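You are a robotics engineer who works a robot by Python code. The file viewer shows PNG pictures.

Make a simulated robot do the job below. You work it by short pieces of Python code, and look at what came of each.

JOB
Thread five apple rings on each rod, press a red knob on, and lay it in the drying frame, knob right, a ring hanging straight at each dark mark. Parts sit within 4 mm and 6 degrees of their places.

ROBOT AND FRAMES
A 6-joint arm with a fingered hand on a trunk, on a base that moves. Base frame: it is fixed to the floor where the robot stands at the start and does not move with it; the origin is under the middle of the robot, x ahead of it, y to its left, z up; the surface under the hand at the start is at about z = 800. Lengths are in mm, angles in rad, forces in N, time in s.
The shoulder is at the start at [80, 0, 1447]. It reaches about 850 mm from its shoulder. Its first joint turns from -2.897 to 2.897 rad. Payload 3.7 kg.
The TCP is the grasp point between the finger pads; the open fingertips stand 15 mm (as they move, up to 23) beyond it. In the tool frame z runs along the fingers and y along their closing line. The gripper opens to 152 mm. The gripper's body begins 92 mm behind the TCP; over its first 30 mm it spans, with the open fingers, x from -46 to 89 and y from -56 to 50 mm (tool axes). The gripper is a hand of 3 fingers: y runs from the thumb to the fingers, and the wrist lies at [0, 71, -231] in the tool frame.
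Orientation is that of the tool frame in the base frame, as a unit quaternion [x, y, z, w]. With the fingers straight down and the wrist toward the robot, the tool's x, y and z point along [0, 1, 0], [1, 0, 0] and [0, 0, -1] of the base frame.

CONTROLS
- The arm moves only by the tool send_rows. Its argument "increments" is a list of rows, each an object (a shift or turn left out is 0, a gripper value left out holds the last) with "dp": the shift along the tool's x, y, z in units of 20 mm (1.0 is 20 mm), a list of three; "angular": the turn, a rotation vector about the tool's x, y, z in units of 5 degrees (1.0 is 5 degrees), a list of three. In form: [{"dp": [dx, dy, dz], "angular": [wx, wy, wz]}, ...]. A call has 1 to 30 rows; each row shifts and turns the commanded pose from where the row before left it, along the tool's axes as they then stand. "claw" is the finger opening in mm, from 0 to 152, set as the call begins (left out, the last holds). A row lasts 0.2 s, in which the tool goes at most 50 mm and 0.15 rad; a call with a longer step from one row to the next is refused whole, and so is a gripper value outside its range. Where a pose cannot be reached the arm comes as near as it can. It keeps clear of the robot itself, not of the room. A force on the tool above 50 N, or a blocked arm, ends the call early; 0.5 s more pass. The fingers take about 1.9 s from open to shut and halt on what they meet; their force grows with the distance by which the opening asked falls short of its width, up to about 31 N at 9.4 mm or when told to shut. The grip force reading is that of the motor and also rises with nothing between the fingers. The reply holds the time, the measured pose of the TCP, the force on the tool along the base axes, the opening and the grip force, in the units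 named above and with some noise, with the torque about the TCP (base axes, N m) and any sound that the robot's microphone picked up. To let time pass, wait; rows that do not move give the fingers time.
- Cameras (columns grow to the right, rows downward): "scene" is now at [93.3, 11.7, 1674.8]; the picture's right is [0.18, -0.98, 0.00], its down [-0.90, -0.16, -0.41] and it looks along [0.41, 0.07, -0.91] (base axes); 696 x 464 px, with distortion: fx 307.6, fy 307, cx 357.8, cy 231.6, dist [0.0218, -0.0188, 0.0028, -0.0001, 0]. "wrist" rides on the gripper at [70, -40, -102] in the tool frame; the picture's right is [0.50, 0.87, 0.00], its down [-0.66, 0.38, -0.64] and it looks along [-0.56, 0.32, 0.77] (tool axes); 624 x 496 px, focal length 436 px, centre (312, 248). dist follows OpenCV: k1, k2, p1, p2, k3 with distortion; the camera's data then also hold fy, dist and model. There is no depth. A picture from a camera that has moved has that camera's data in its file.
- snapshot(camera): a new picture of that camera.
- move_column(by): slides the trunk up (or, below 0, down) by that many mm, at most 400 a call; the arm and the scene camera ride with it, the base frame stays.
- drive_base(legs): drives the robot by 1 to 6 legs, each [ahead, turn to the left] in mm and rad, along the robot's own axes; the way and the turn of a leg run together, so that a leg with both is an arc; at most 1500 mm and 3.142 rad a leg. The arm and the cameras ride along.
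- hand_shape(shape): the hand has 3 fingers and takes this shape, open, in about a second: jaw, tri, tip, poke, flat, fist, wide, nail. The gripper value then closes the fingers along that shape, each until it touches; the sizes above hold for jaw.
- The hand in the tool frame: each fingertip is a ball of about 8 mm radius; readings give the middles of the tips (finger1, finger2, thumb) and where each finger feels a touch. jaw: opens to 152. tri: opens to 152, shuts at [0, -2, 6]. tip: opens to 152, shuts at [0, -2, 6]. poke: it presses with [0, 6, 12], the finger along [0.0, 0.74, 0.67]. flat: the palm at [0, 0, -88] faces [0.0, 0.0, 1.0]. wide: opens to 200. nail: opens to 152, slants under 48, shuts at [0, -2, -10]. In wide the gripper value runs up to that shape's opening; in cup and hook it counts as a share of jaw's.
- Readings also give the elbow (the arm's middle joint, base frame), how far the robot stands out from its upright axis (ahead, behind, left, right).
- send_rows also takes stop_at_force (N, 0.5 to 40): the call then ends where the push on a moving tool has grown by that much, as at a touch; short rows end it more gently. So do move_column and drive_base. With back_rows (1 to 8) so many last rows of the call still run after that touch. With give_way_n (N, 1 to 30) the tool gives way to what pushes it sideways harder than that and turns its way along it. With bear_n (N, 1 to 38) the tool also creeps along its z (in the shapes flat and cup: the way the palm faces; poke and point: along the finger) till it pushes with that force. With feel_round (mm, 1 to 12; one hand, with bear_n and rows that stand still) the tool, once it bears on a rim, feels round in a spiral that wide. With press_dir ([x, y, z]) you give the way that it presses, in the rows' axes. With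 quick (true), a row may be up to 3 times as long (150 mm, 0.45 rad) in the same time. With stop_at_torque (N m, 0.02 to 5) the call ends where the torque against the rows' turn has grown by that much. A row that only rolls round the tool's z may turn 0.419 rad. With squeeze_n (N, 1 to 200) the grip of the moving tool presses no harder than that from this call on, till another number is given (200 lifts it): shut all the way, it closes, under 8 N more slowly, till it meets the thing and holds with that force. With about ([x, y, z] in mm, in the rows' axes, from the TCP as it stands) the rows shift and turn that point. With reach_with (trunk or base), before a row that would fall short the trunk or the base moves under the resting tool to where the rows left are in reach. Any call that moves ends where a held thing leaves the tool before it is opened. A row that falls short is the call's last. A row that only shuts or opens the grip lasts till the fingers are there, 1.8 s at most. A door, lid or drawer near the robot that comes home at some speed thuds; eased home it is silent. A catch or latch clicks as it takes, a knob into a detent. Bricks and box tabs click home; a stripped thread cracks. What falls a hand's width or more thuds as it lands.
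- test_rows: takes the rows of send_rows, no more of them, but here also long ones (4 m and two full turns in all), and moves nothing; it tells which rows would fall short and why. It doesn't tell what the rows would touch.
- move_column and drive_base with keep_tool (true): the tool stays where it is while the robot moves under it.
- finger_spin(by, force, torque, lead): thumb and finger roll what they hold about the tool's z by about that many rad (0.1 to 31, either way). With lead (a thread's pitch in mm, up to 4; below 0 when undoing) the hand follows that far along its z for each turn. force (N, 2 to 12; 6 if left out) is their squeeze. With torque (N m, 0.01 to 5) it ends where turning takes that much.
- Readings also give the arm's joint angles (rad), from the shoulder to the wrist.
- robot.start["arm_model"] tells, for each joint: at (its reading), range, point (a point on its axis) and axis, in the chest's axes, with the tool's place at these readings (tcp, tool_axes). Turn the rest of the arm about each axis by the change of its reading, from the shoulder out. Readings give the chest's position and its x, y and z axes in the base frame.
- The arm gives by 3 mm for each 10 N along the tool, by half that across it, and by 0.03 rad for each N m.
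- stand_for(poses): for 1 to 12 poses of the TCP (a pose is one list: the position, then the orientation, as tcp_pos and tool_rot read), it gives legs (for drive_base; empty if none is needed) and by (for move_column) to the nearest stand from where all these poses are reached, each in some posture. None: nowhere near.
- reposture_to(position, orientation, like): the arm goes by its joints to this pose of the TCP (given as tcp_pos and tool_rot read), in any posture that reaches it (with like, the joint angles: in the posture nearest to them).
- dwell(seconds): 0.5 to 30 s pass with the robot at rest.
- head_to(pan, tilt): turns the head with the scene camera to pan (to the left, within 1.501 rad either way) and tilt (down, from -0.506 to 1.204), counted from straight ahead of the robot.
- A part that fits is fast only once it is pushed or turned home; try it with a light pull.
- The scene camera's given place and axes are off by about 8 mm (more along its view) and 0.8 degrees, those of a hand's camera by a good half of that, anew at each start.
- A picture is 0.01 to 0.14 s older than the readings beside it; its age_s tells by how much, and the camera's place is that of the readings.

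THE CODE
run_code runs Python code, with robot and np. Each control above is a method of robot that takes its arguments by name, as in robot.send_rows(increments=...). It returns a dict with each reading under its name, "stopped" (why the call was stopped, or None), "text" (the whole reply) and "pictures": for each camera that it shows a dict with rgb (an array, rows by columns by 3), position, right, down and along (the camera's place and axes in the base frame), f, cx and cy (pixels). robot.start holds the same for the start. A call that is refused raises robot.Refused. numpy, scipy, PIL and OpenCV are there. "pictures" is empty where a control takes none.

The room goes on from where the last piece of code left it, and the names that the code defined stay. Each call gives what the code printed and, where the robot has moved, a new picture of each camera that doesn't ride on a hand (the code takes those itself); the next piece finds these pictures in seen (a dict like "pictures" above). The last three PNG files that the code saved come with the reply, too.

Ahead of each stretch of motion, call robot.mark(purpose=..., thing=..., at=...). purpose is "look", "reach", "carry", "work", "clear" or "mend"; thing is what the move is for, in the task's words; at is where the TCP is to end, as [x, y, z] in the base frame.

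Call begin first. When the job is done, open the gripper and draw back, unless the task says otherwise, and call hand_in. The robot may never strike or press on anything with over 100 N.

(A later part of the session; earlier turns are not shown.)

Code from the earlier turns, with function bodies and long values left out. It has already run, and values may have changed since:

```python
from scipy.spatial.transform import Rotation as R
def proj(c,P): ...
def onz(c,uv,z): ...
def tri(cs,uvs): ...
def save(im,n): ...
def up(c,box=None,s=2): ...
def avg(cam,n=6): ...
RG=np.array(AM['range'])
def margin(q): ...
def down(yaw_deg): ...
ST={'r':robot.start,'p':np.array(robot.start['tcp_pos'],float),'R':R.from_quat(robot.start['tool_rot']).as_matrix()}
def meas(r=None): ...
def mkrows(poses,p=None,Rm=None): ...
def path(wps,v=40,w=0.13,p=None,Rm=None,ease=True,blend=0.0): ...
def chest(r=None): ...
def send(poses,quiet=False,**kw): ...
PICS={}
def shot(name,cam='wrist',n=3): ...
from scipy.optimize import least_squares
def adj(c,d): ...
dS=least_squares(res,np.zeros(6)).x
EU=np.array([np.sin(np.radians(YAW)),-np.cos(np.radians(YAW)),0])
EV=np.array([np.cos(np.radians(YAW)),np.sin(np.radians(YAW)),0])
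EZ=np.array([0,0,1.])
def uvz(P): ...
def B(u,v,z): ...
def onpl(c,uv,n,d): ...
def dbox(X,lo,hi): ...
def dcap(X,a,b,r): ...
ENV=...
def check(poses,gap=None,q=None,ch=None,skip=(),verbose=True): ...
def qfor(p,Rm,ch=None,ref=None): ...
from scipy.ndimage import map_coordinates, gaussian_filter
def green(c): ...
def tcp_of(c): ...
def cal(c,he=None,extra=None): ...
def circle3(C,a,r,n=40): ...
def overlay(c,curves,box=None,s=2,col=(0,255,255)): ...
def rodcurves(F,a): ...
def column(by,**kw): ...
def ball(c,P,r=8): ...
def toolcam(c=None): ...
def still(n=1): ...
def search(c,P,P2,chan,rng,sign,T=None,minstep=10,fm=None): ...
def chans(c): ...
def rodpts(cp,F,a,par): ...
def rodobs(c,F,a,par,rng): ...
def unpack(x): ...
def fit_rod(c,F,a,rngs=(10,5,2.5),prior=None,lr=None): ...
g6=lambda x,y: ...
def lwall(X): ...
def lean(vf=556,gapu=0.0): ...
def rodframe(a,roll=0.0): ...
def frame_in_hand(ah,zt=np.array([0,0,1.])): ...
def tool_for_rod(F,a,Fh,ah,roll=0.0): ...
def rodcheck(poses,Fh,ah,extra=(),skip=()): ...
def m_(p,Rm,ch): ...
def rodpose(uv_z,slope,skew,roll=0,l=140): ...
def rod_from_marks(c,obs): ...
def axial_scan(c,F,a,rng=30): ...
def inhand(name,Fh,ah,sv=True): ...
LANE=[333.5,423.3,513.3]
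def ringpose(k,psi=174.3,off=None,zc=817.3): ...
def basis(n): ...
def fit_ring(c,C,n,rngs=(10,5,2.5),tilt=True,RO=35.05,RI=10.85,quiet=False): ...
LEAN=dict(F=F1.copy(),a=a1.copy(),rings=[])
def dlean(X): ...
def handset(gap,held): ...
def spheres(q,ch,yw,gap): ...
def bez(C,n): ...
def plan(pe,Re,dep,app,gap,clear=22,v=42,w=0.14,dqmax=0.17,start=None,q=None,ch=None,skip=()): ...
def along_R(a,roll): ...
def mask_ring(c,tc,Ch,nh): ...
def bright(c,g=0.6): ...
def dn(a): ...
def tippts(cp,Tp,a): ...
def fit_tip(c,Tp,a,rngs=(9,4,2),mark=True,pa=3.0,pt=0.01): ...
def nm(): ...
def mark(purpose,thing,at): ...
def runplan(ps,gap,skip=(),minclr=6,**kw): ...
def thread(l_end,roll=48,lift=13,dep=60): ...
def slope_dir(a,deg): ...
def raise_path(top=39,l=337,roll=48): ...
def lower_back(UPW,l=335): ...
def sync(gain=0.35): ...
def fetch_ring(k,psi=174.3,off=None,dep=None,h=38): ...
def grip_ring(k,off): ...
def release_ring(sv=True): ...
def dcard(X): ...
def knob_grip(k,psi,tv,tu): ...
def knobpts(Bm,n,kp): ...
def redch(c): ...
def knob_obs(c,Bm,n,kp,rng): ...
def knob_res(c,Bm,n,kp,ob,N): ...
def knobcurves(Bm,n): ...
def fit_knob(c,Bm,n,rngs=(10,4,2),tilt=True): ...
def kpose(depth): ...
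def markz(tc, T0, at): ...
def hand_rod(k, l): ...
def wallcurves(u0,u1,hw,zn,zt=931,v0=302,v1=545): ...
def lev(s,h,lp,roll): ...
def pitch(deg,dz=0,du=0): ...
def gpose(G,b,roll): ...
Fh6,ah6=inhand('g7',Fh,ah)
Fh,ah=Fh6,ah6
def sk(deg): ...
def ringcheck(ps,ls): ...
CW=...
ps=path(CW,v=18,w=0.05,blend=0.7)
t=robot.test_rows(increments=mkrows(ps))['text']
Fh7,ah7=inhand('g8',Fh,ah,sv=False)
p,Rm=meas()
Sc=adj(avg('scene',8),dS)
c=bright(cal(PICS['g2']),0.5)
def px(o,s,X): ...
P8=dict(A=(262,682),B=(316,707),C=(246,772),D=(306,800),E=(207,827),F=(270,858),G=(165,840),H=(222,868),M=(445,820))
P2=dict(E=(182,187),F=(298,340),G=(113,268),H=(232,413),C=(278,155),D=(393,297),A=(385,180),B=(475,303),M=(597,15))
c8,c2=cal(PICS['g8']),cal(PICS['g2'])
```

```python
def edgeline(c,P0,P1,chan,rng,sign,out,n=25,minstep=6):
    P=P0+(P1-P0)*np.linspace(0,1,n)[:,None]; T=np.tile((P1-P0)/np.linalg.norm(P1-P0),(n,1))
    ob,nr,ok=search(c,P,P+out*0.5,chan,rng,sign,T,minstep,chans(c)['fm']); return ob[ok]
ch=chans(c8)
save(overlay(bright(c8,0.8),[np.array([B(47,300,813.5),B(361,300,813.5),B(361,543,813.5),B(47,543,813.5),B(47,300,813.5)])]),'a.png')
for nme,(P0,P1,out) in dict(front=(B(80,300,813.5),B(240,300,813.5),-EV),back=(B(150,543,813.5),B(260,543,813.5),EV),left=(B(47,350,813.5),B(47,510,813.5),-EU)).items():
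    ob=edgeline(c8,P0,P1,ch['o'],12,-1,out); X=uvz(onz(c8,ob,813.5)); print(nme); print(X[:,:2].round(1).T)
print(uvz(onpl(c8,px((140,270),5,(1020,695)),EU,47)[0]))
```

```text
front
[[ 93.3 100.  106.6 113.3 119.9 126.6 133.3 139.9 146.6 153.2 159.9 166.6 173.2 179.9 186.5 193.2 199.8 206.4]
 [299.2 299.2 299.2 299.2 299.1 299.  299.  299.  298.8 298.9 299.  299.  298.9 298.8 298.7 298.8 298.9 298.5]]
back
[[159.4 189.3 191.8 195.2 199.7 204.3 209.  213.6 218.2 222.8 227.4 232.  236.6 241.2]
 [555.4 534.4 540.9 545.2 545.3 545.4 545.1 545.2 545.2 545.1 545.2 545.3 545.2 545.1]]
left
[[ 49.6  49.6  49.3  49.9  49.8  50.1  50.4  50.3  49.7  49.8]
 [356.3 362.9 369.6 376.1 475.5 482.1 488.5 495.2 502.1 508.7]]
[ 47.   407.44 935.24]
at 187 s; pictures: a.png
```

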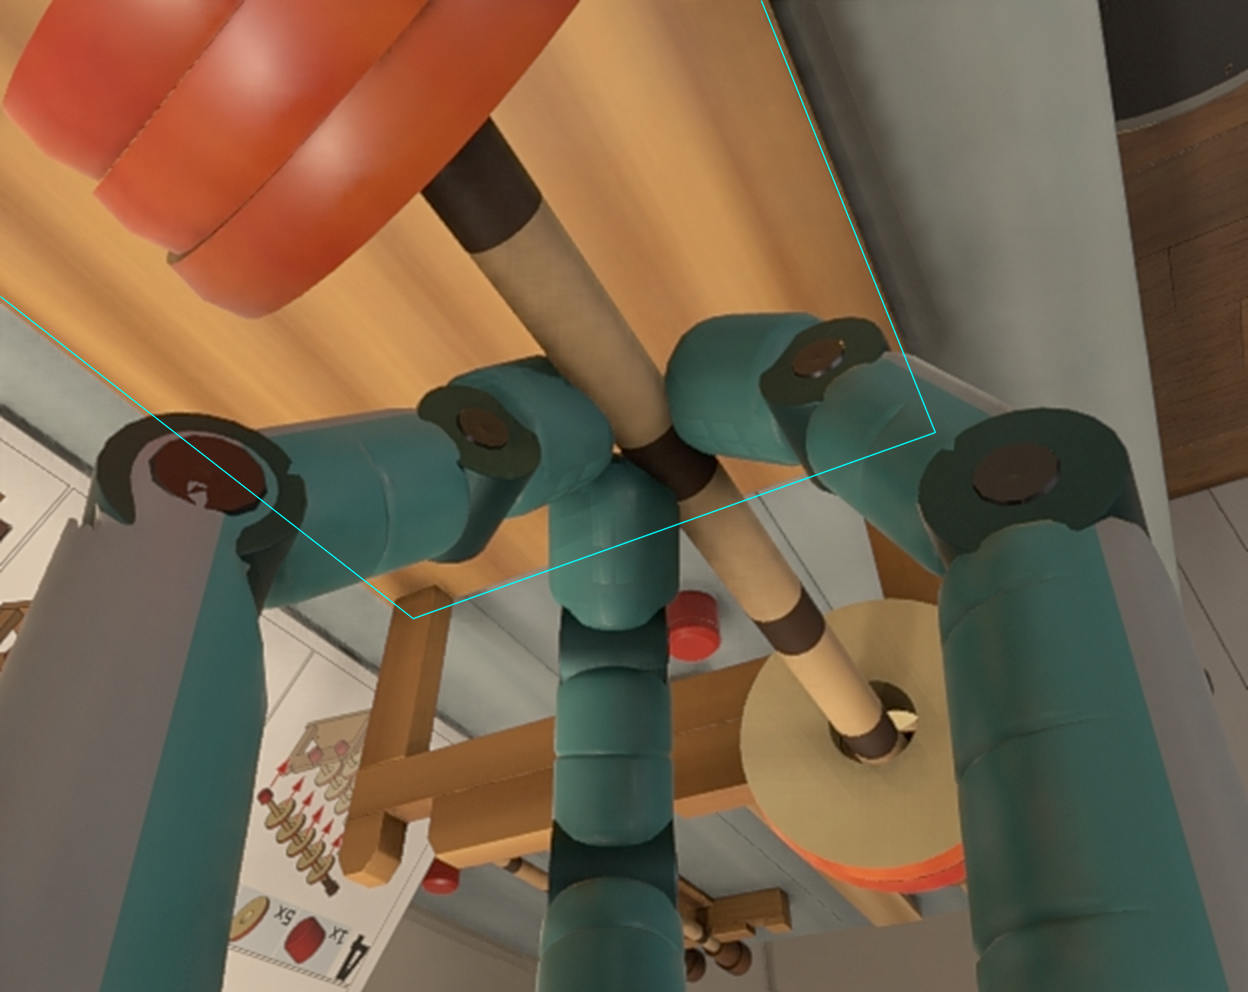

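```python
LANE[:]=[332.3,422.6,512.8]; UL=47.5; ZN=913.5; UR=344.5; UF=16.6; ZR=923.5
def lwall(X):
    d=dbox(X,(UL,303,795),(UL+14,542,ZN))
    for a,b in ((303,LANE[0]-11.5),(LANE[0]+11.5,LANE[1]-11.5),(LANE[1]+11.5,LANE[2]-11.5),(LANE[2]+11.5,542)): d=np.minimum(d,dbox(X,(UL,a,795),(UL+14,b,935)))
    return d
ENV['lwall']=lwall; ENV['rwall']=lambda X:dbox(X,(UR,303,795),(UR+14,542,935))
Fh,ah=Fh7,ah7
p,Rm=PICS['g8']['tcp']
def lay_target(p,Rm,v0,v1,z):
    """commanded pose that takes the rod, seen with the hand at (p,Rm), to the lane"""
    F_,a_=p+Rm@Fh,Rm@ah; Fn=B(UF,v0,z); an=B(300,v1-v0,0); an/=np.linalg.norm(an)
    dR=R.from_rotvec(np.cross(a_,an)).as_matrix(); pn=Fn+dR@(p-F_)
    return ST['p']+(pn-p),dR@ST['R']
w1=lay_target(p,Rm,332.5,331.7,944); w2=lay_target(p,Rm,332.5,331.7,923)
print(uvz(w1[0]-ST['p']),uvz(w2[0]-ST['p']))
r=send(path([w1,w2],v=5)+[w2]*3,stop_at_force=6)
Fh8,ah8=inhand('g9',Fh,ah,sv=False); p,Rm=meas(); print('rod point',Fh8+ah8*190,'foot',uvz(p+Rm@Fh8),'tip',uvz(p+Rm@(Fh8+ah8*335)))
c=cal(PICS['g9']); save(overlay(bright(c),wallcurves(UL,UL+14,11.5,ZN,935)),'a.png')
Sc=adj(avg('scene',8),dS)
save(up(bright(Sc,0.7),(440,200,620,360),6),'b.png')
```

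```text
[-3.5  -2.21 -3.52] [ -3.5   -2.21 -24.52]
t 189.0 p [ 318.8 -239.5  936.8] dcmd [3.04 0.67 6.02] rot err deg [ 0.12 -0.08  0.17] F [3.8, -2.1, -1.1] gap 16.7 gf 12.6 stop stopped in row 7: the force on the tool changed by as much as was asked; the commanded pose now lies on the row's line, as far along as the tool got
   {'touch': [[10.2, 5.9, 6.1], [-2.0, 5.5, 7.5], [4.7, -5.9, 4.6]], "joints allow a turn about the tool's z of": [0.698, -0.175], 'stopped in row 7': "the force on the tool changed by as much as was asked; the commanded pose now lies on the row's line, as far along as the tool got"}
rod fit n 41 y [-0.01  0.09  0.04  1.28 -6.37] sd [0.19 0.16 0.24 0.35 0.4 ] med 0.25
in tool 179.5 [ 0.   12.93  8.14] [ 51.7  -85.23  -7.91] [[16.4, 8.8, 7.2], [-6.6, 4.0, 1.5], [0.8, -8.9, 3.2]]
rod point [5.42 3.99 7.31] foot [ 15.35 334.01 936.08] tip [350.13 335.24 924.04]
at 189 s; pictures: scene, a.png, b.png
```

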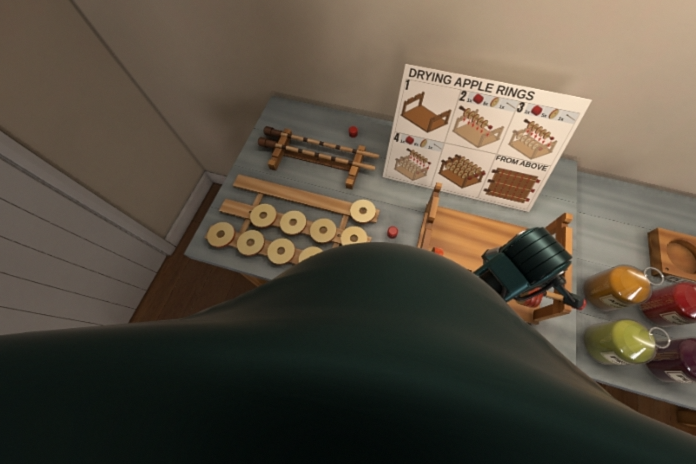

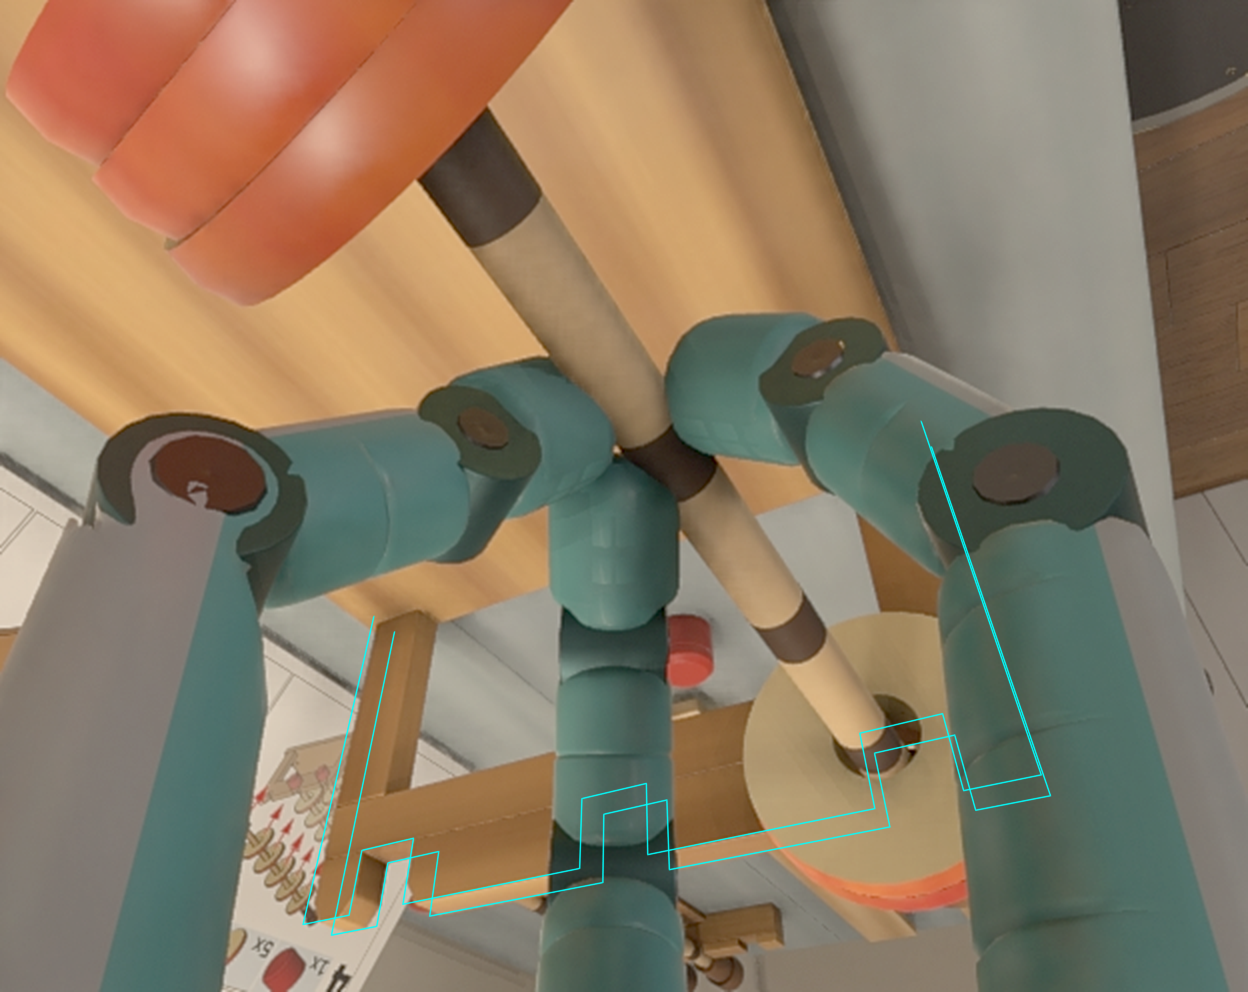

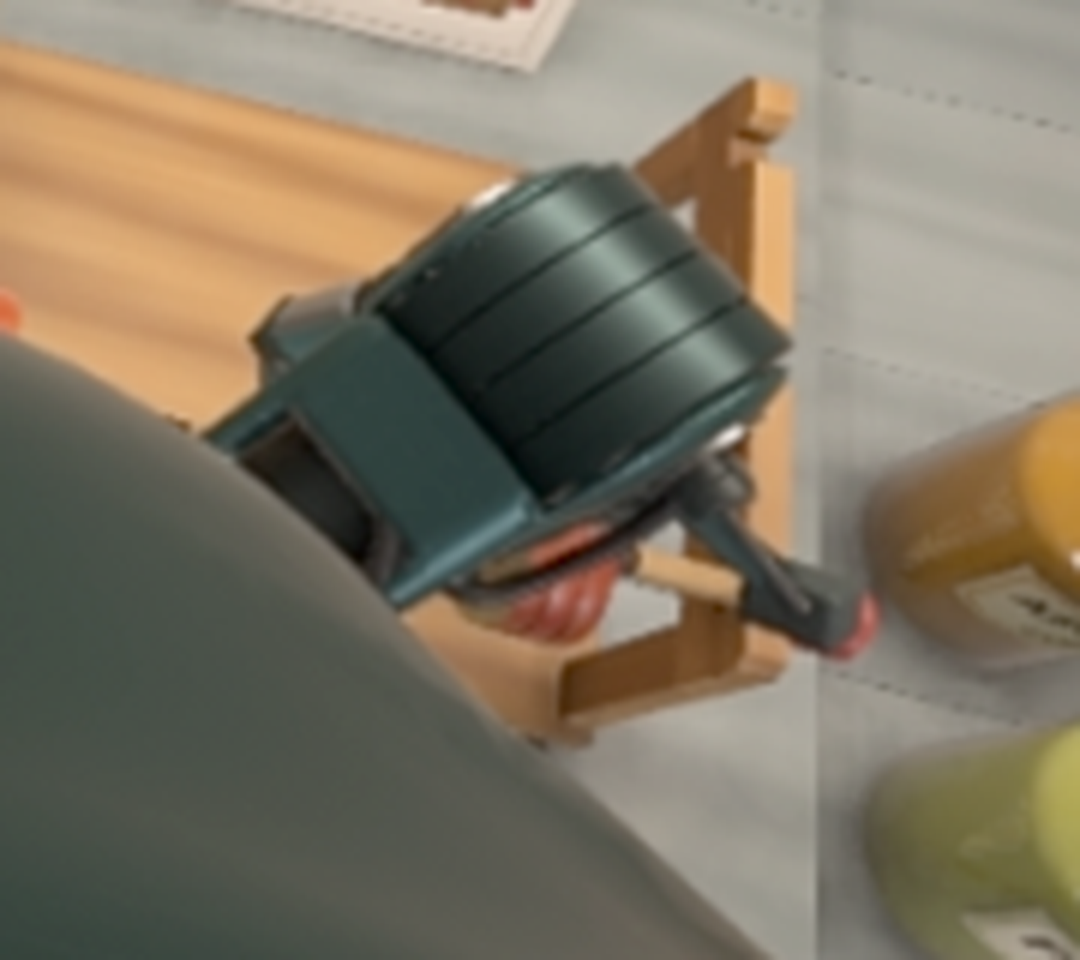

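```python
c9=cal(PICS['g9']); ch=chans(c9)
for nme,(P0,P1,out) in dict(front=(B(90,300,812),B(210,300,812),-EV),back=(B(200,546,812),B(260,546,812),EV),left=(B(48,350,812),B(48,510,812),-EU)).items():
    ob=edgeline(c9,P0,P1,ch['o'],8,-1,out,n=12); X=uvz(onz(c9,ob,812)); print(nme); print(X[:,:2].round(1).T)
print(uvz(c9['position']),uvz(c8['position']))
save(up(bright(c9,0.7),(140,290,380,480),5),'a.png')
save(up(bright(c9,0.7),(340,230,520,420),5),'b.png')
print(ST['r']['text'])
```

```text
front
[[100.9 111.8 122.7 133.6 144.5 155.4 166.3 177.2 188.1 199.  209.9]
 [300.  300.  299.9 300.1 299.7 299.8 299.7 299.7 299.5 299.5 299.3]]
back
[[199.6 205.  210.5 216.  221.5 226.9]
 [547.2 547.3 547.4 547.3 547.2 547.2]]
left
[[ 47.9  48.1  48.   48.8  48.6  48.3]
 [350.  364.5 466.4 480.6 495.2 509.9]]
[ 290.13  293.83 1028.38] [ 293.76  293.13 1046.96]
clock: 189.0
tcp_pos: [318.8, -239.5, 936.8]
tool_rot: [-0.223, 0.973, 0.046, 0.044]
ft_force: [3.8, -2.1, -1.1]
wrist_torque: [-0.05, -0.01, 0.0]
finger_gap: 16.7
grasp_force: 12.6
shape: jaw
fingertips: [[16.4, 8.8, 7.2], [-6.6, 4.0, 1.5], [0.8, -8.9, 3.2]]
touch: [[10.2, 5.9, 6.1], [-2.0, 5.5, 7.5], [4.7, -5.9, 4.6]]
joint angles: [0.812, 0.113, 0.0, 2.278, -0.099, -1.761, -2.847]
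elbow: [130.0, -49.7, 1004.5]
joints allow a turn about the tool's z of: [0.698, -0.175]
trunk travel left (down, up): [-699.0, 141.0]
robot x, y, heading: [1.1, -0.0, -0.002]
stands out: [363.0, 268.0, 304.0, 346.0]
chest position: [1.3, 0.6, 1338.8]
chest axes: [[1.0, 0.0, -0.0006], [0.0, 1.0, 0.0002], [0.0006, -0.0002, 1.0]]
head pan, tilt: [0.182, 1.145]
stopped in row 7: the force on the tool changed by as much as was asked; the commanded pose now lies on the row's line, as far along as the tool got
at 189 s; pictures: a.png, b.png
```

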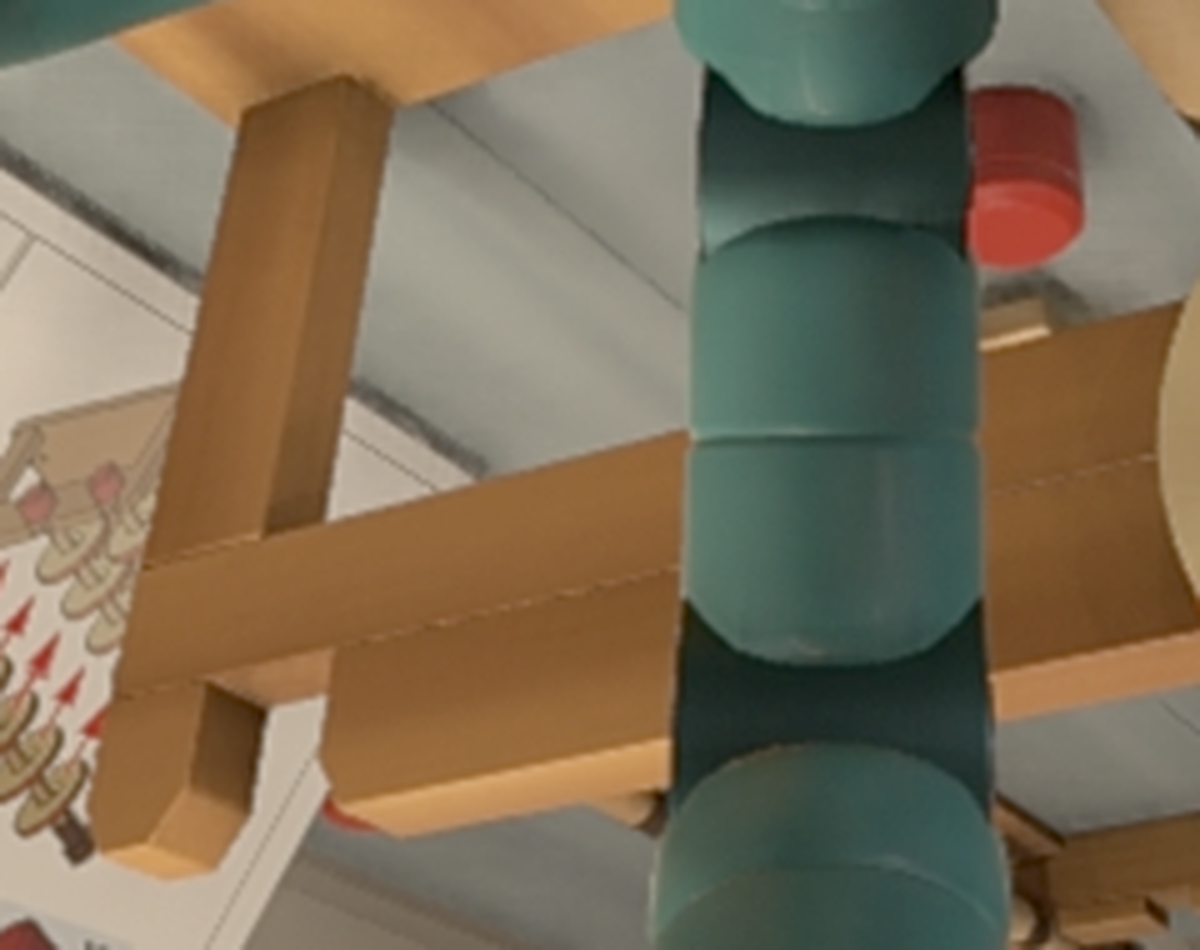

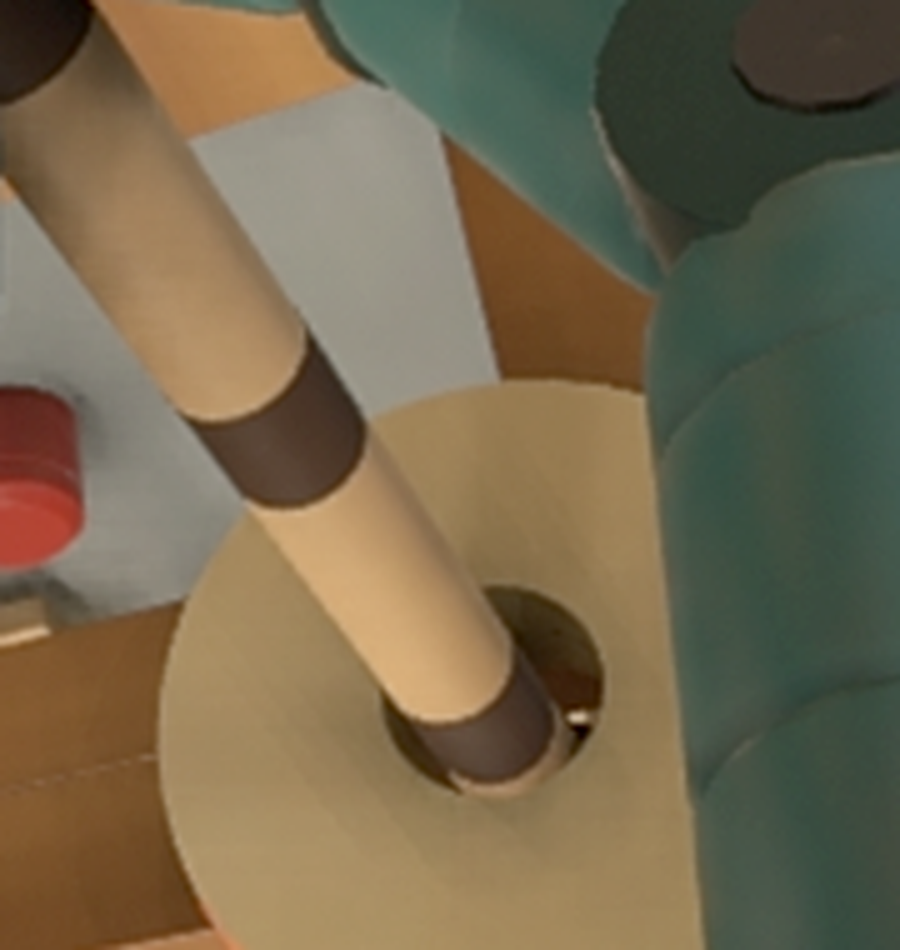

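```python
for k,(o,X) in dict(frontpost_far1=((340,230),(443,135)),frontpost_far2=((340,230),(500,380)),backpost_near=((140,290),(346,75)),backpost_near2=((140,290),(263,535)),A=((140,290),(207,684)),J=((140,290),(333,650))).items():
    print(k,uvz(onpl(c9,px(o,5,X),EU,61.5)[0]))
mark('carry','rod with rings',ST['p']+B(1,3.5,-7))
w1=(ST['p']+B(0.8,3.0,-1.5),ST['R']); w2=(ST['p']+B(1,3.2,-7),ST['R'])
r=send(path([w1,w2],v=3)+[w2]*3,stop_at_force=8)
Fh8,ah8=inhand('g10',Fh8,ah8,sv=False); p,Rm=meas(); print('rod point',Fh8+ah8*190,'foot',uvz(p+Rm@Fh8),'tip',uvz(p+Rm@(Fh8+ah8*335)),uvz(r.get('mean force',r['ft_force'])),r['wrist_torque'])
```

```text
frontpost_far1 [ 61.5  330.33 837.92]
frontpost_far2 [ 61.5  330.58 877.12]
backpost_near [ 61.5  518.94 812.91]
backpost_near2 [ 61.5  518.14 894.33]
A [ 61.5  523.44 914.81]
J [ 61.5  501.21 914.16]
t 190.6 p [ 318.8 -241.4  931.3] dcmd [-3.08 -0.59  1.5 ] rot err deg [0.09 0.14 0.01] F [1.8, 0.0, 2.1] gap 16.8 gf 12.9 stop None
   {'mean force': [0.64, 0.05, 1.75], 'touch': [[11.2, 6.2, 5.4], [-1.9, 5.6, 7.1], [3.2, -6.6, 3.2]], "joints allow a turn about the tool's z of": [0.698, -0.175]}
rod fit n 41 y [-0.11 -0.16  0.14 -2.49  6.64] sd [0.2  0.17 0.26 0.34 0.41] med 0.27
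in tool 179.5 [ 0.   13.05  8.34] [ 52.02 -84.64 -11.39] [[16.4, 8.8, 7.2], [-6.6, 4.0, 1.5], [-0.1, -9.0, 2.3]]
rod point [5.47 4.16 7.15] foot [ 17.01 335.46 924.44] tip [352.01 334.19 923.56] [-0.11  0.63  1.75] [-0.02, 0.06, -0.04]
at 191 s; pictures: scene
```

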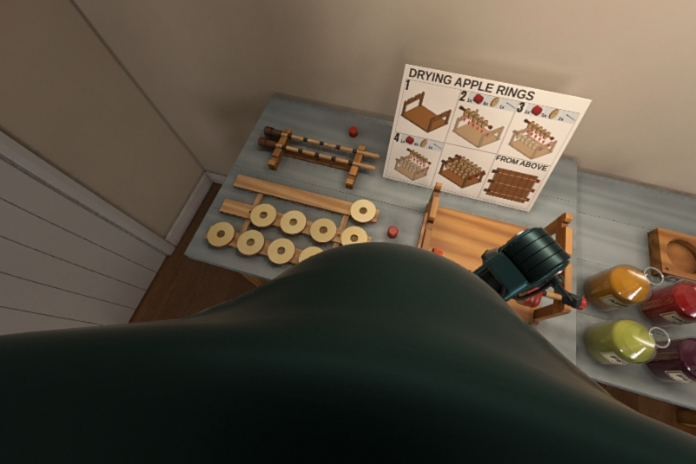

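```python
LANE[:]=[335.6,423.8,512.0]; ZR=924.0
def slide_R(side,tilt,roll=0,yaw=0):
    # side +1: thumb to the right and raised; -1: finger 2 to the left and raised
    R0=down(84.3 if side>0 else 144.3)
    return R.from_rotvec(EZ*np.radians(yaw)).as_matrix()@R.from_rotvec(EU*np.radians(roll)).as_matrix()@R.from_rotvec(-EV*np.radians(tilt)*side).as_matrix()@R0
def pinch_pt(side,r):
    d=np.array([0,1.,0]) if side>0 else np.array([0.866,-0.5,0]); return d*r/2+[0,0,6.3]
for side in (1,-1):
    for tilt in (25,38):
        for roll in (0,15,-15):
            Rs=slide_R(side,tilt,roll); out=[]
            for v in LANE:
                for u in (75,307):
                    for z in (933,985):
                        q=qfor(B(u,v,z)-Rs@pinch_pt(side,44),Rs); out.append(None if q is None else round(float(margin(q))*(1 if q[6]<0 else 1),2) if q[6]<0 else 'p%.2f'%margin(q))
            print(side,tilt,roll,uvz(Rs[:,2]),out)
```

```text
1 25 0 [ 0.42 -0.   -0.91] [0.0, -0.04, 0.49, 0.38, 0.07, 0.02, 0.57, 0.47, 0.14, 0.09, 0.6, 0.51]
1 25 15 [ 0.42  0.23 -0.88] [0.07, 0.02, 0.37, 0.25, 0.14, 0.08, 0.63, 0.51, 0.21, 0.15, 0.69, 0.59]
1 25 -15 [ 0.42 -0.23 -0.88] [-0.04, -0.07, 0.49, 0.33, 0.02, -0.02, 0.51, 0.43, 0.1, 0.05, 0.55, 0.47]
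1 38 0 [ 0.62  0.   -0.79] [0.01, 0.02, 0.52, 0.39, 0.09, 0.09, 0.67, 0.61, 0.16, 0.14, 0.66, 0.6]
1 38 15 [ 0.62  0.2  -0.76] [0.01, 0.01, 0.43, 0.29, 0.11, 0.1, 0.69, 0.55, 0.19, 0.17, 0.72, 0.66]
1 38 -15 [ 0.62 -0.2  -0.76] [0.01, 0.01, 0.64, 0.46, 0.08, 0.07, 0.62, 0.57, 0.15, 0.12, 0.62, 0.57]
-1 25 0 [-0.42  0.   -0.91] [0.1, -0.13, 'p0.02', 'p-0.07', 0.19, 0.0, 'p-0.05', 'p-0.12', 0.26, 0.17, 'p-0.08', -0.14]
-1 25 15 [-0.42  0.23 -0.88] [-0.01, -0.06, 'p0.10', 'p-0.04', 0.14, 0.17, 'p0.03', 'p-0.08', 0.21, 0.27, 'p-0.01', 'p-0.10']
-1 25 -15 [-0.42 -0.23 -0.88] [-0.11, -0.32, 'p0.01', 'p-0.10', 0.01, -0.16, 'p-0.08', 'p-0.12', 0.19, 0.03, 'p-0.11', -0.13]
-1 38 0 [-0.62 -0.   -0.79] [0.06, -0.12, 'p-0.01', 'p-0.12', 0.19, 0.03, 'p-0.05', -0.13, 0.28, 0.2, 'p-0.02', 'p-0.12']
-1 38 15 [-0.62  0.2  -0.76] [0.0, 0.1, 'p0.08', 'p-0.06', 0.12, 0.25, 'p0.04', 'p-0.08', 0.18, 0.28, 'p0.06', 'p-0.06']
-1 38 -15 [-0.62 -0.2  -0.76] [-0.12, -0.29, 'p-0.05', 'p-0.13', 0.02, -0.13, 'p-0.10', -0.11, 0.21, 0.06, None, None]
at 191 s; pictures: none, as the robot has not moved
```

```python
print(RG)
c0=chest()[0]
for dz in (0,40,-40):
  for tilt in (30,38,46):
    Rs=slide_R(1,tilt,8)
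    for u in (75,150):
        P=B(u,LANE[0],933)-Rs@pinch_pt(1,44); q=qfor(P,Rs,c0+EZ*dz); print(dz,tilt,u,np.round(q,2),round(margin(q),2))
Rs=slide_R(1,38,8); P=B(75,LANE[0],933)-Rs@pinch_pt(1,44)
print(robot.test_rows(increments=mkrows([(P,Rs)]))['text'])
```

```text
[[-2.86  2.86]
 [-1.15  2.16]
 [ 0.    0.  ]
 [ 0.03  2.57]
 [-2.86  2.86]
 [-2.01  0.96]
 [-3.    3.  ]]
0 30 75 [-0.22 -0.09  0.    2.24 -1.42 -1.98 -1.93] 0.03
0 30 150 [ 0.09 -0.12  0.    2.28 -1.26 -1.73 -1.99] 0.28
0 38 75 [-0.31 -0.08  0.    2.14 -1.56 -2.   -1.87] 0.01
0 38 150 [-0.01 -0.14  0.    2.2  -1.42 -1.74 -1.9 ] 0.27
0 46 75 [-0.37 -0.07  0.    2.02 -1.68 -2.02 -1.82] -0.02
0 46 150 [-0.09 -0.14  0.    2.1  -1.57 -1.76 -1.81] 0.24
40 30 75 [-0.22 -0.13  0.    2.13 -1.35 -1.95 -1.76] 0.06
40 30 150 [ 0.09 -0.17  0.    2.16 -1.24 -1.67 -1.83] 0.33
40 38 75 [-0.31 -0.11  0.    2.02 -1.49 -1.99 -1.7 ] 0.02
40 38 150 [-0.01 -0.17  0.    2.07 -1.4  -1.71 -1.74] 0.3
40 46 75 [-0.37 -0.09  0.    1.89 -1.61 -2.03 -1.65] -0.03
40 46 150 [-0.09 -0.16  0.    1.96 -1.54 -1.76 -1.65] 0.25
-40 30 75 [-0.22 -0.02  0.    2.35 -1.49 -2.   -2.12] 0.01
-40 30 150 [ 0.09 -0.05  0.    2.39 -1.29 -1.78 -2.16] 0.18
-40 38 75 [-0.31 -0.03  0.    2.25 -1.63 -1.99 -2.05] 0.01
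-40 38 150 [-0.01 -0.08  0.    2.31 -1.45 -1.76 -2.07] 0.25
-40 46 75 [-0.37 -0.03  0.    2.14 -1.76 -2.   -1.99] 0.01
-40 46 150 [-0.09 -0.1   0.    2.22 -1.6  -1.76 -1.97] 0.25
every row is in reach
fingertips at the last pose, as now bent (base frame): [[306.0, -117.0, 939.0], [328.0, -120.0, 950.0], [319.0, -130.0, 956.0]]
at 191 s; pictures: scene
```

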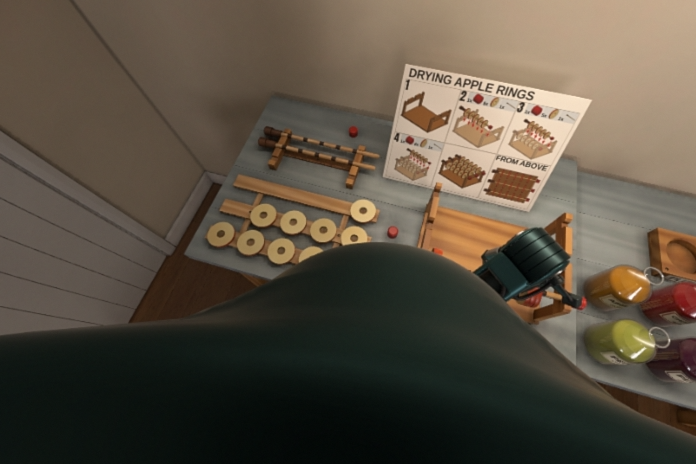

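```python
RINGU={0:[74,84,272,283,294]}; RODU={0:17.0}
def dlanes(X):
    d=np.full(len(X),999.)
    for k,us in RINGU.items():
        v=LANE[k]; u0=RODU[k]
        d=np.minimum(d,np.minimum(dcap(X,(u0+50,v,ZR),(u0+360,v,ZR),6),np.minimum(dcap(X,(u0+8,v,ZR),(u0+48,v,ZR),13),dcap(X,(u0+358,v,ZR),(u0+366,v,ZR),15))))
        rad=np.hypot(X[:,1]-v,X[:,2]-(ZR-4.85))-35
        for u in us:
            ax=np.abs(X[:,0]-u)-5; d=np.minimum(d,np.hypot(np.maximum(ax,0),np.maximum(rad,0))+np.minimum(np.maximum(ax,rad),0))
    return d
ENV['lanes']=dlanes
ZC=ZR-4.85
def slide_pose(k,u,tilt=38,roll=0,h=14,yaw=0):
    Rs=slide_R(1,tilt,roll,yaw); r=np.sqrt(41**2-h*h)/0.866
    upd=R.from_rotvec(EU*np.radians(roll)).as_matrix()@EZ
    return B(u,LANE[k],ZC)+upd*h-Rs@pinch_pt(1,r),Rs
ST['p']=ST['p']+np.array([-3.0,0,0])     # the arm's own aim, as the last readings show
gS,Rs=slide_pose(0,270)
mark('clear','rod with rings',ST['p']+EZ*45)
send(still(2),claw=40,quiet=True); sync(0.7)
up_=path([(ST['p']+EZ*34,None)],v=17,ease=False); check(up_,gap=40)
send(up_,quiet=True)
mark('reach','apple ring',gS)
ps=plan(gS,Rs,EZ*30,EZ*70,90,clear=12,v=30,w=0.12); sq=check(ps,gap=90)
c,yw=chest(); print([round(min((f(X)-rr).min() for f in ENV.values())) for X,rr in [spheres(s[:7],c,yw,90)[1:] for s in sq]])
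```

```text
n 2 ikerr 0.0 margin 0.14 dq 0.07 qend [ 0.81  0.18  0.    2.32 -0.1  -1.87 -2.86] {'lanes': (11, 'f0', 0)}
n 10 ikerr 0.02 margin 0.14 dq 0.15 qend [ 0.45 -0.03  0.    2.09 -1.21 -1.37 -2.14] {'rwall': (38, 'f2', 9), 'lanes': (4, 'f1', 9)}
[15, 13, 11, 12, 15, 22, 19, 16, 7, 4]
at 193 s; pictures: scene
```

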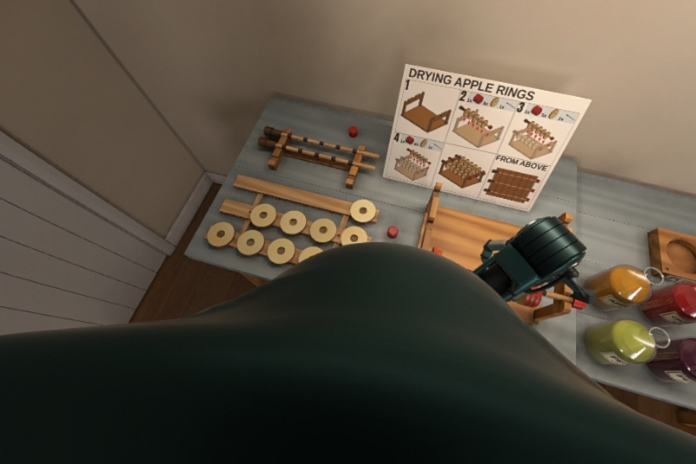

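```python
shot('r0',n=2)
r=send(ps,claw=90); sync(0.6)
c=cal(shot('r1',n=3))
def lanecurves(k,u0=None): return rodcurves(B(RODU[k] if u0 is None else u0,LANE[k],ZR),EU)
save(overlay(bright(c,0.8),lanecurves(0)+[circle3(B(u,LANE[0],ZC),EU,35) for u in (267,277)]),'a.png')
c0_=cal(PICS['r0']); Fq,aq=fit_rod(c0_,B(17,LANE[0],ZR),EU,lr=[(75,245)]); print(uvz(Fq),uvz(aq)*100)
save(overlay(bright(c0_,0.8),rodcurves(Fq,aq)),'b.png')
```

```text
t 195.0 p [ 304.  -315.4  952.1] dcmd [-1.77  0.18  0.29] rot err deg [-0.2   0.21 -0.06] F [-1.0, 0.1, 0.2] gap 89.4 gf 0.0 stop None
   {"joints allow a turn about the tool's z of": [1.047, -0.698]}
rod fit n 40 y [-0.52 -0.96 -0.66  1.14 -0.01] sd [0.21 0.18 0.34 0.4  0.53] med 0.26
[ 16.49 337.68 924.48] [100.    -0.57   0.05]
at 195 s; pictures: scene, a.png, b.png
```

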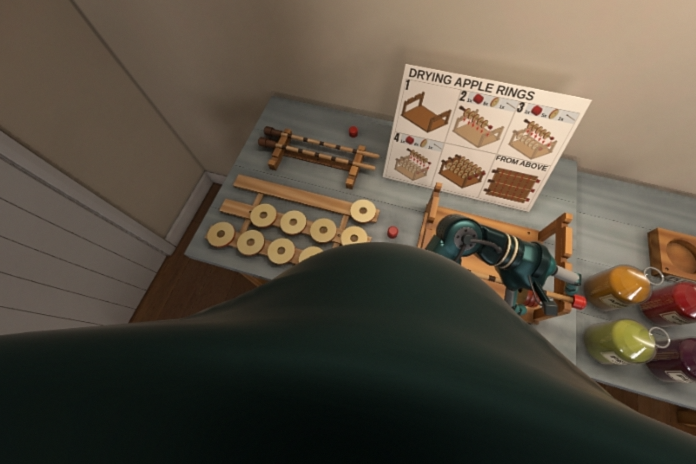

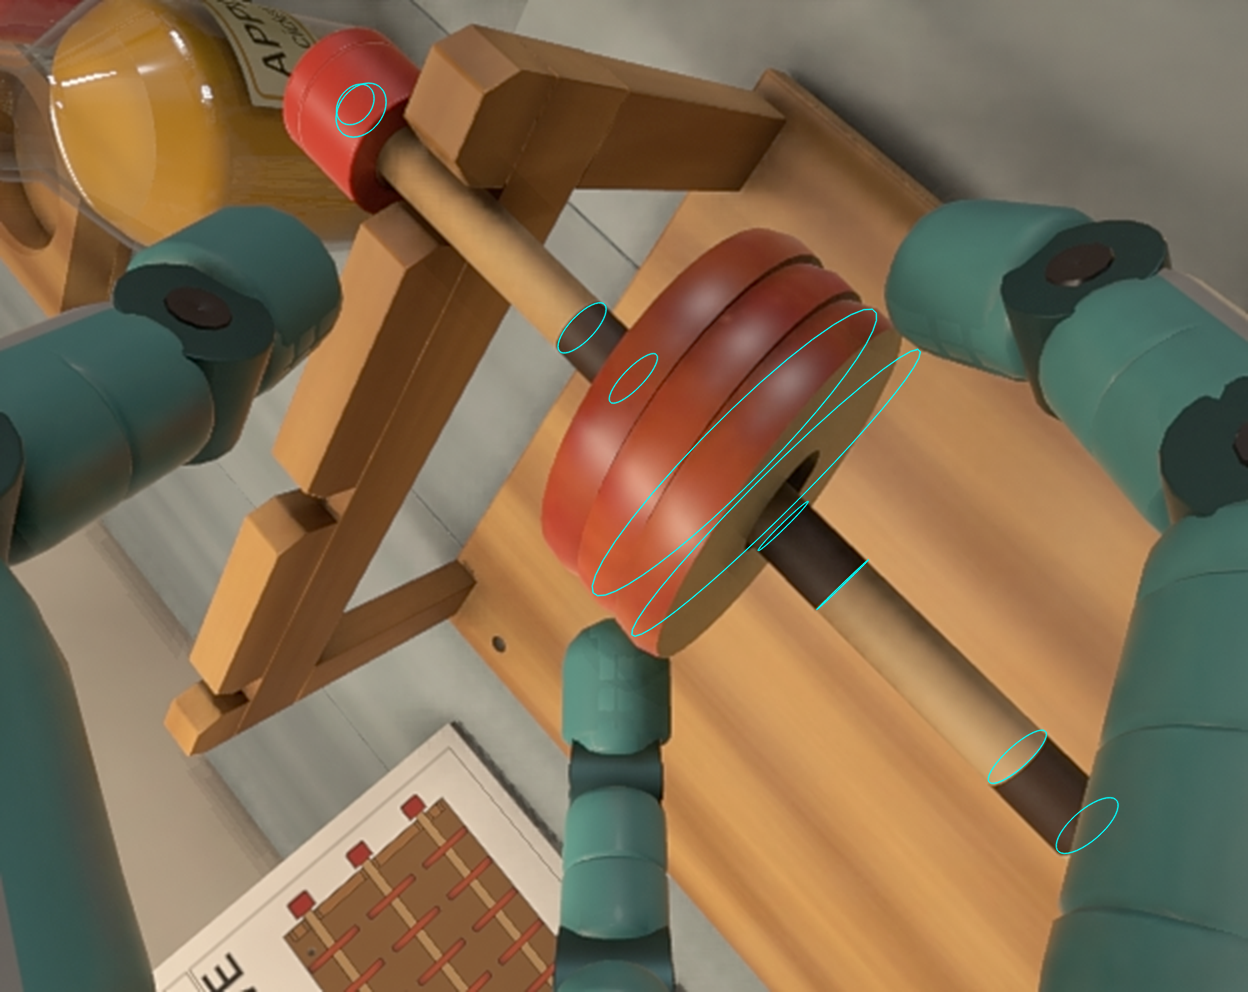

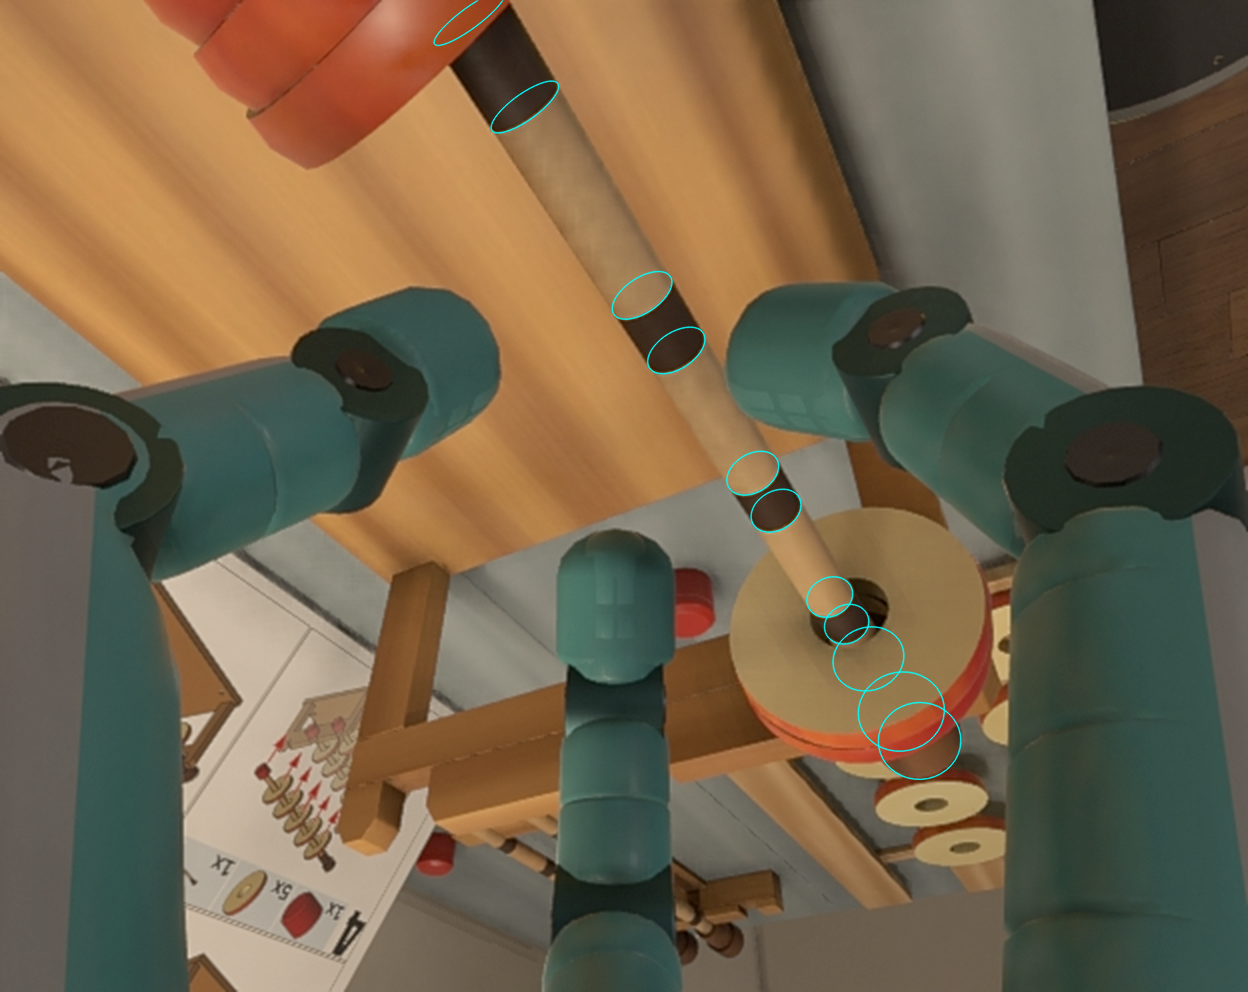

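```python
def redness(c):
    if 'rn' not in c:
        im=gaussian_filter(c['rgb'].astype(float),(0.6,0.6,0)); c['rn']=255*(im[...,0]-im[...,1])/(im[...,0]+im[...,1]+10)
    return c['rn']
def ring_axes(a,yaw,pit):
    e2=np.cross(EZ,a); e2/=np.linalg.norm(e2); e3=np.cross(a,e2)
    n=a+np.tan(yaw)*e2+np.tan(pit)*e3; n/=np.linalg.norm(n); f2=np.cross(e3,n); f2/=np.linalg.norm(f2); return n,f2,np.cross(n,f2),e2,e3
def bunch_pts(c,F,a,y,n,th):
    # y: l of the first ring, yaw, pitch, sideways, drop, thickness ; left face of first and right face of last ring
    nn,f2,f3,e2,e3=ring_axes(a,y[1],y[2]); D=np.cos(th)[:,None]*f2+np.sin(th)[:,None]*f3; T=-np.sin(th)[:,None]*f2+np.cos(th)[:,None]*f3
    C=F+a*y[0]+e2*y[3]-e3*y[4]; C2=C+a*(n-1)*y[5]/(nn@a)
    return C-nn*5+34.6*D,C2+nn*5+34.6*D,T,nn,C
def fit_bunch(c,F,a,l,n=1,yaw=0.0,rngs=(16,7,3),quiet=False,span=62):
    y=np.array([l,yaw,0,0,4.85,10.0]); y0=y.copy(); fm=chans(c)['fm']
    nn,f2,f3,e2,e3=ring_axes(a,0,0); d=c['position']-(F+a*l); th=np.arctan2(d@e3,d@e2)+np.radians(np.linspace(-span,span,31))
    for rng in rngs:
        A,Bq,T,nn,C=bunch_pts(c,F,a,y,n,th)
        o1,n1,k1=search(c,A,A-nn*0.5,redness(c),rng,-1,T,14,fm); o2,n2,k2=search(c,Bq,Bq+nn*0.5,redness(c),rng,-1,T,14,fm)
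        def fn(y):
            A,Bq,*_=bunch_pts(c,F,a,y,n,th)
            return np.r_[((proj(c,A[k1])-o1[k1])*n1[k1]).sum(1)/0.7,((proj(c,Bq[k2])-o2[k2])*n2[k2]).sum(1)/0.7,(y-y0)/[10,0.3,0.02,0.4,0.3,0.4]]
        s=least_squares(fn,y,loss='cauchy' if rng<10 else 'soft_l1',f_scale=1.5); y=s.x
    if not quiet: print('bunch n',k1.sum(),k2.sum(),'l %.1f yaw %.1f pitch %.1f'%(y[0],*np.degrees(y[1:3])),y[3:],'med',np.median(np.abs(s.fun)).round(2))
    return y
def bunchcurves(c,F,a,y,n):
    A,Bq,*_=bunch_pts(c,F,a,y,n,np.linspace(0,2*np.pi,60)); return [A,Bq]
c=cal(PICS['r1']); Fq,aq=fit_rod(c,B(17,LANE[0],ZR),EU,lr=[(150,246),(290,330)]); print(uvz(Fq),uvz(aq)*100)
yb=fit_bunch(c,Fq,aq,254,3,np.radians(10))
save(overlay(bright(c,0.8),rodcurves(Fq,aq)+bunchcurves(c,Fq,aq,yb,3),(230,60,560,440),3),'a.png')
```

```text
rod fit n 29 y [ 0.22 -3.39 -0.81  6.37 -0.47] sd [0.05 0.38 0.41 0.83 0.99] med 0.66
[ 17.31 345.04 923.59] [99.95 -3.15  0.49]
bunch n 31 31 l 253.6 yaw 12.3 pitch 1.0 [-0.78  4.91  8.57] med 0.38
at 195 s; pictures: a.png
```

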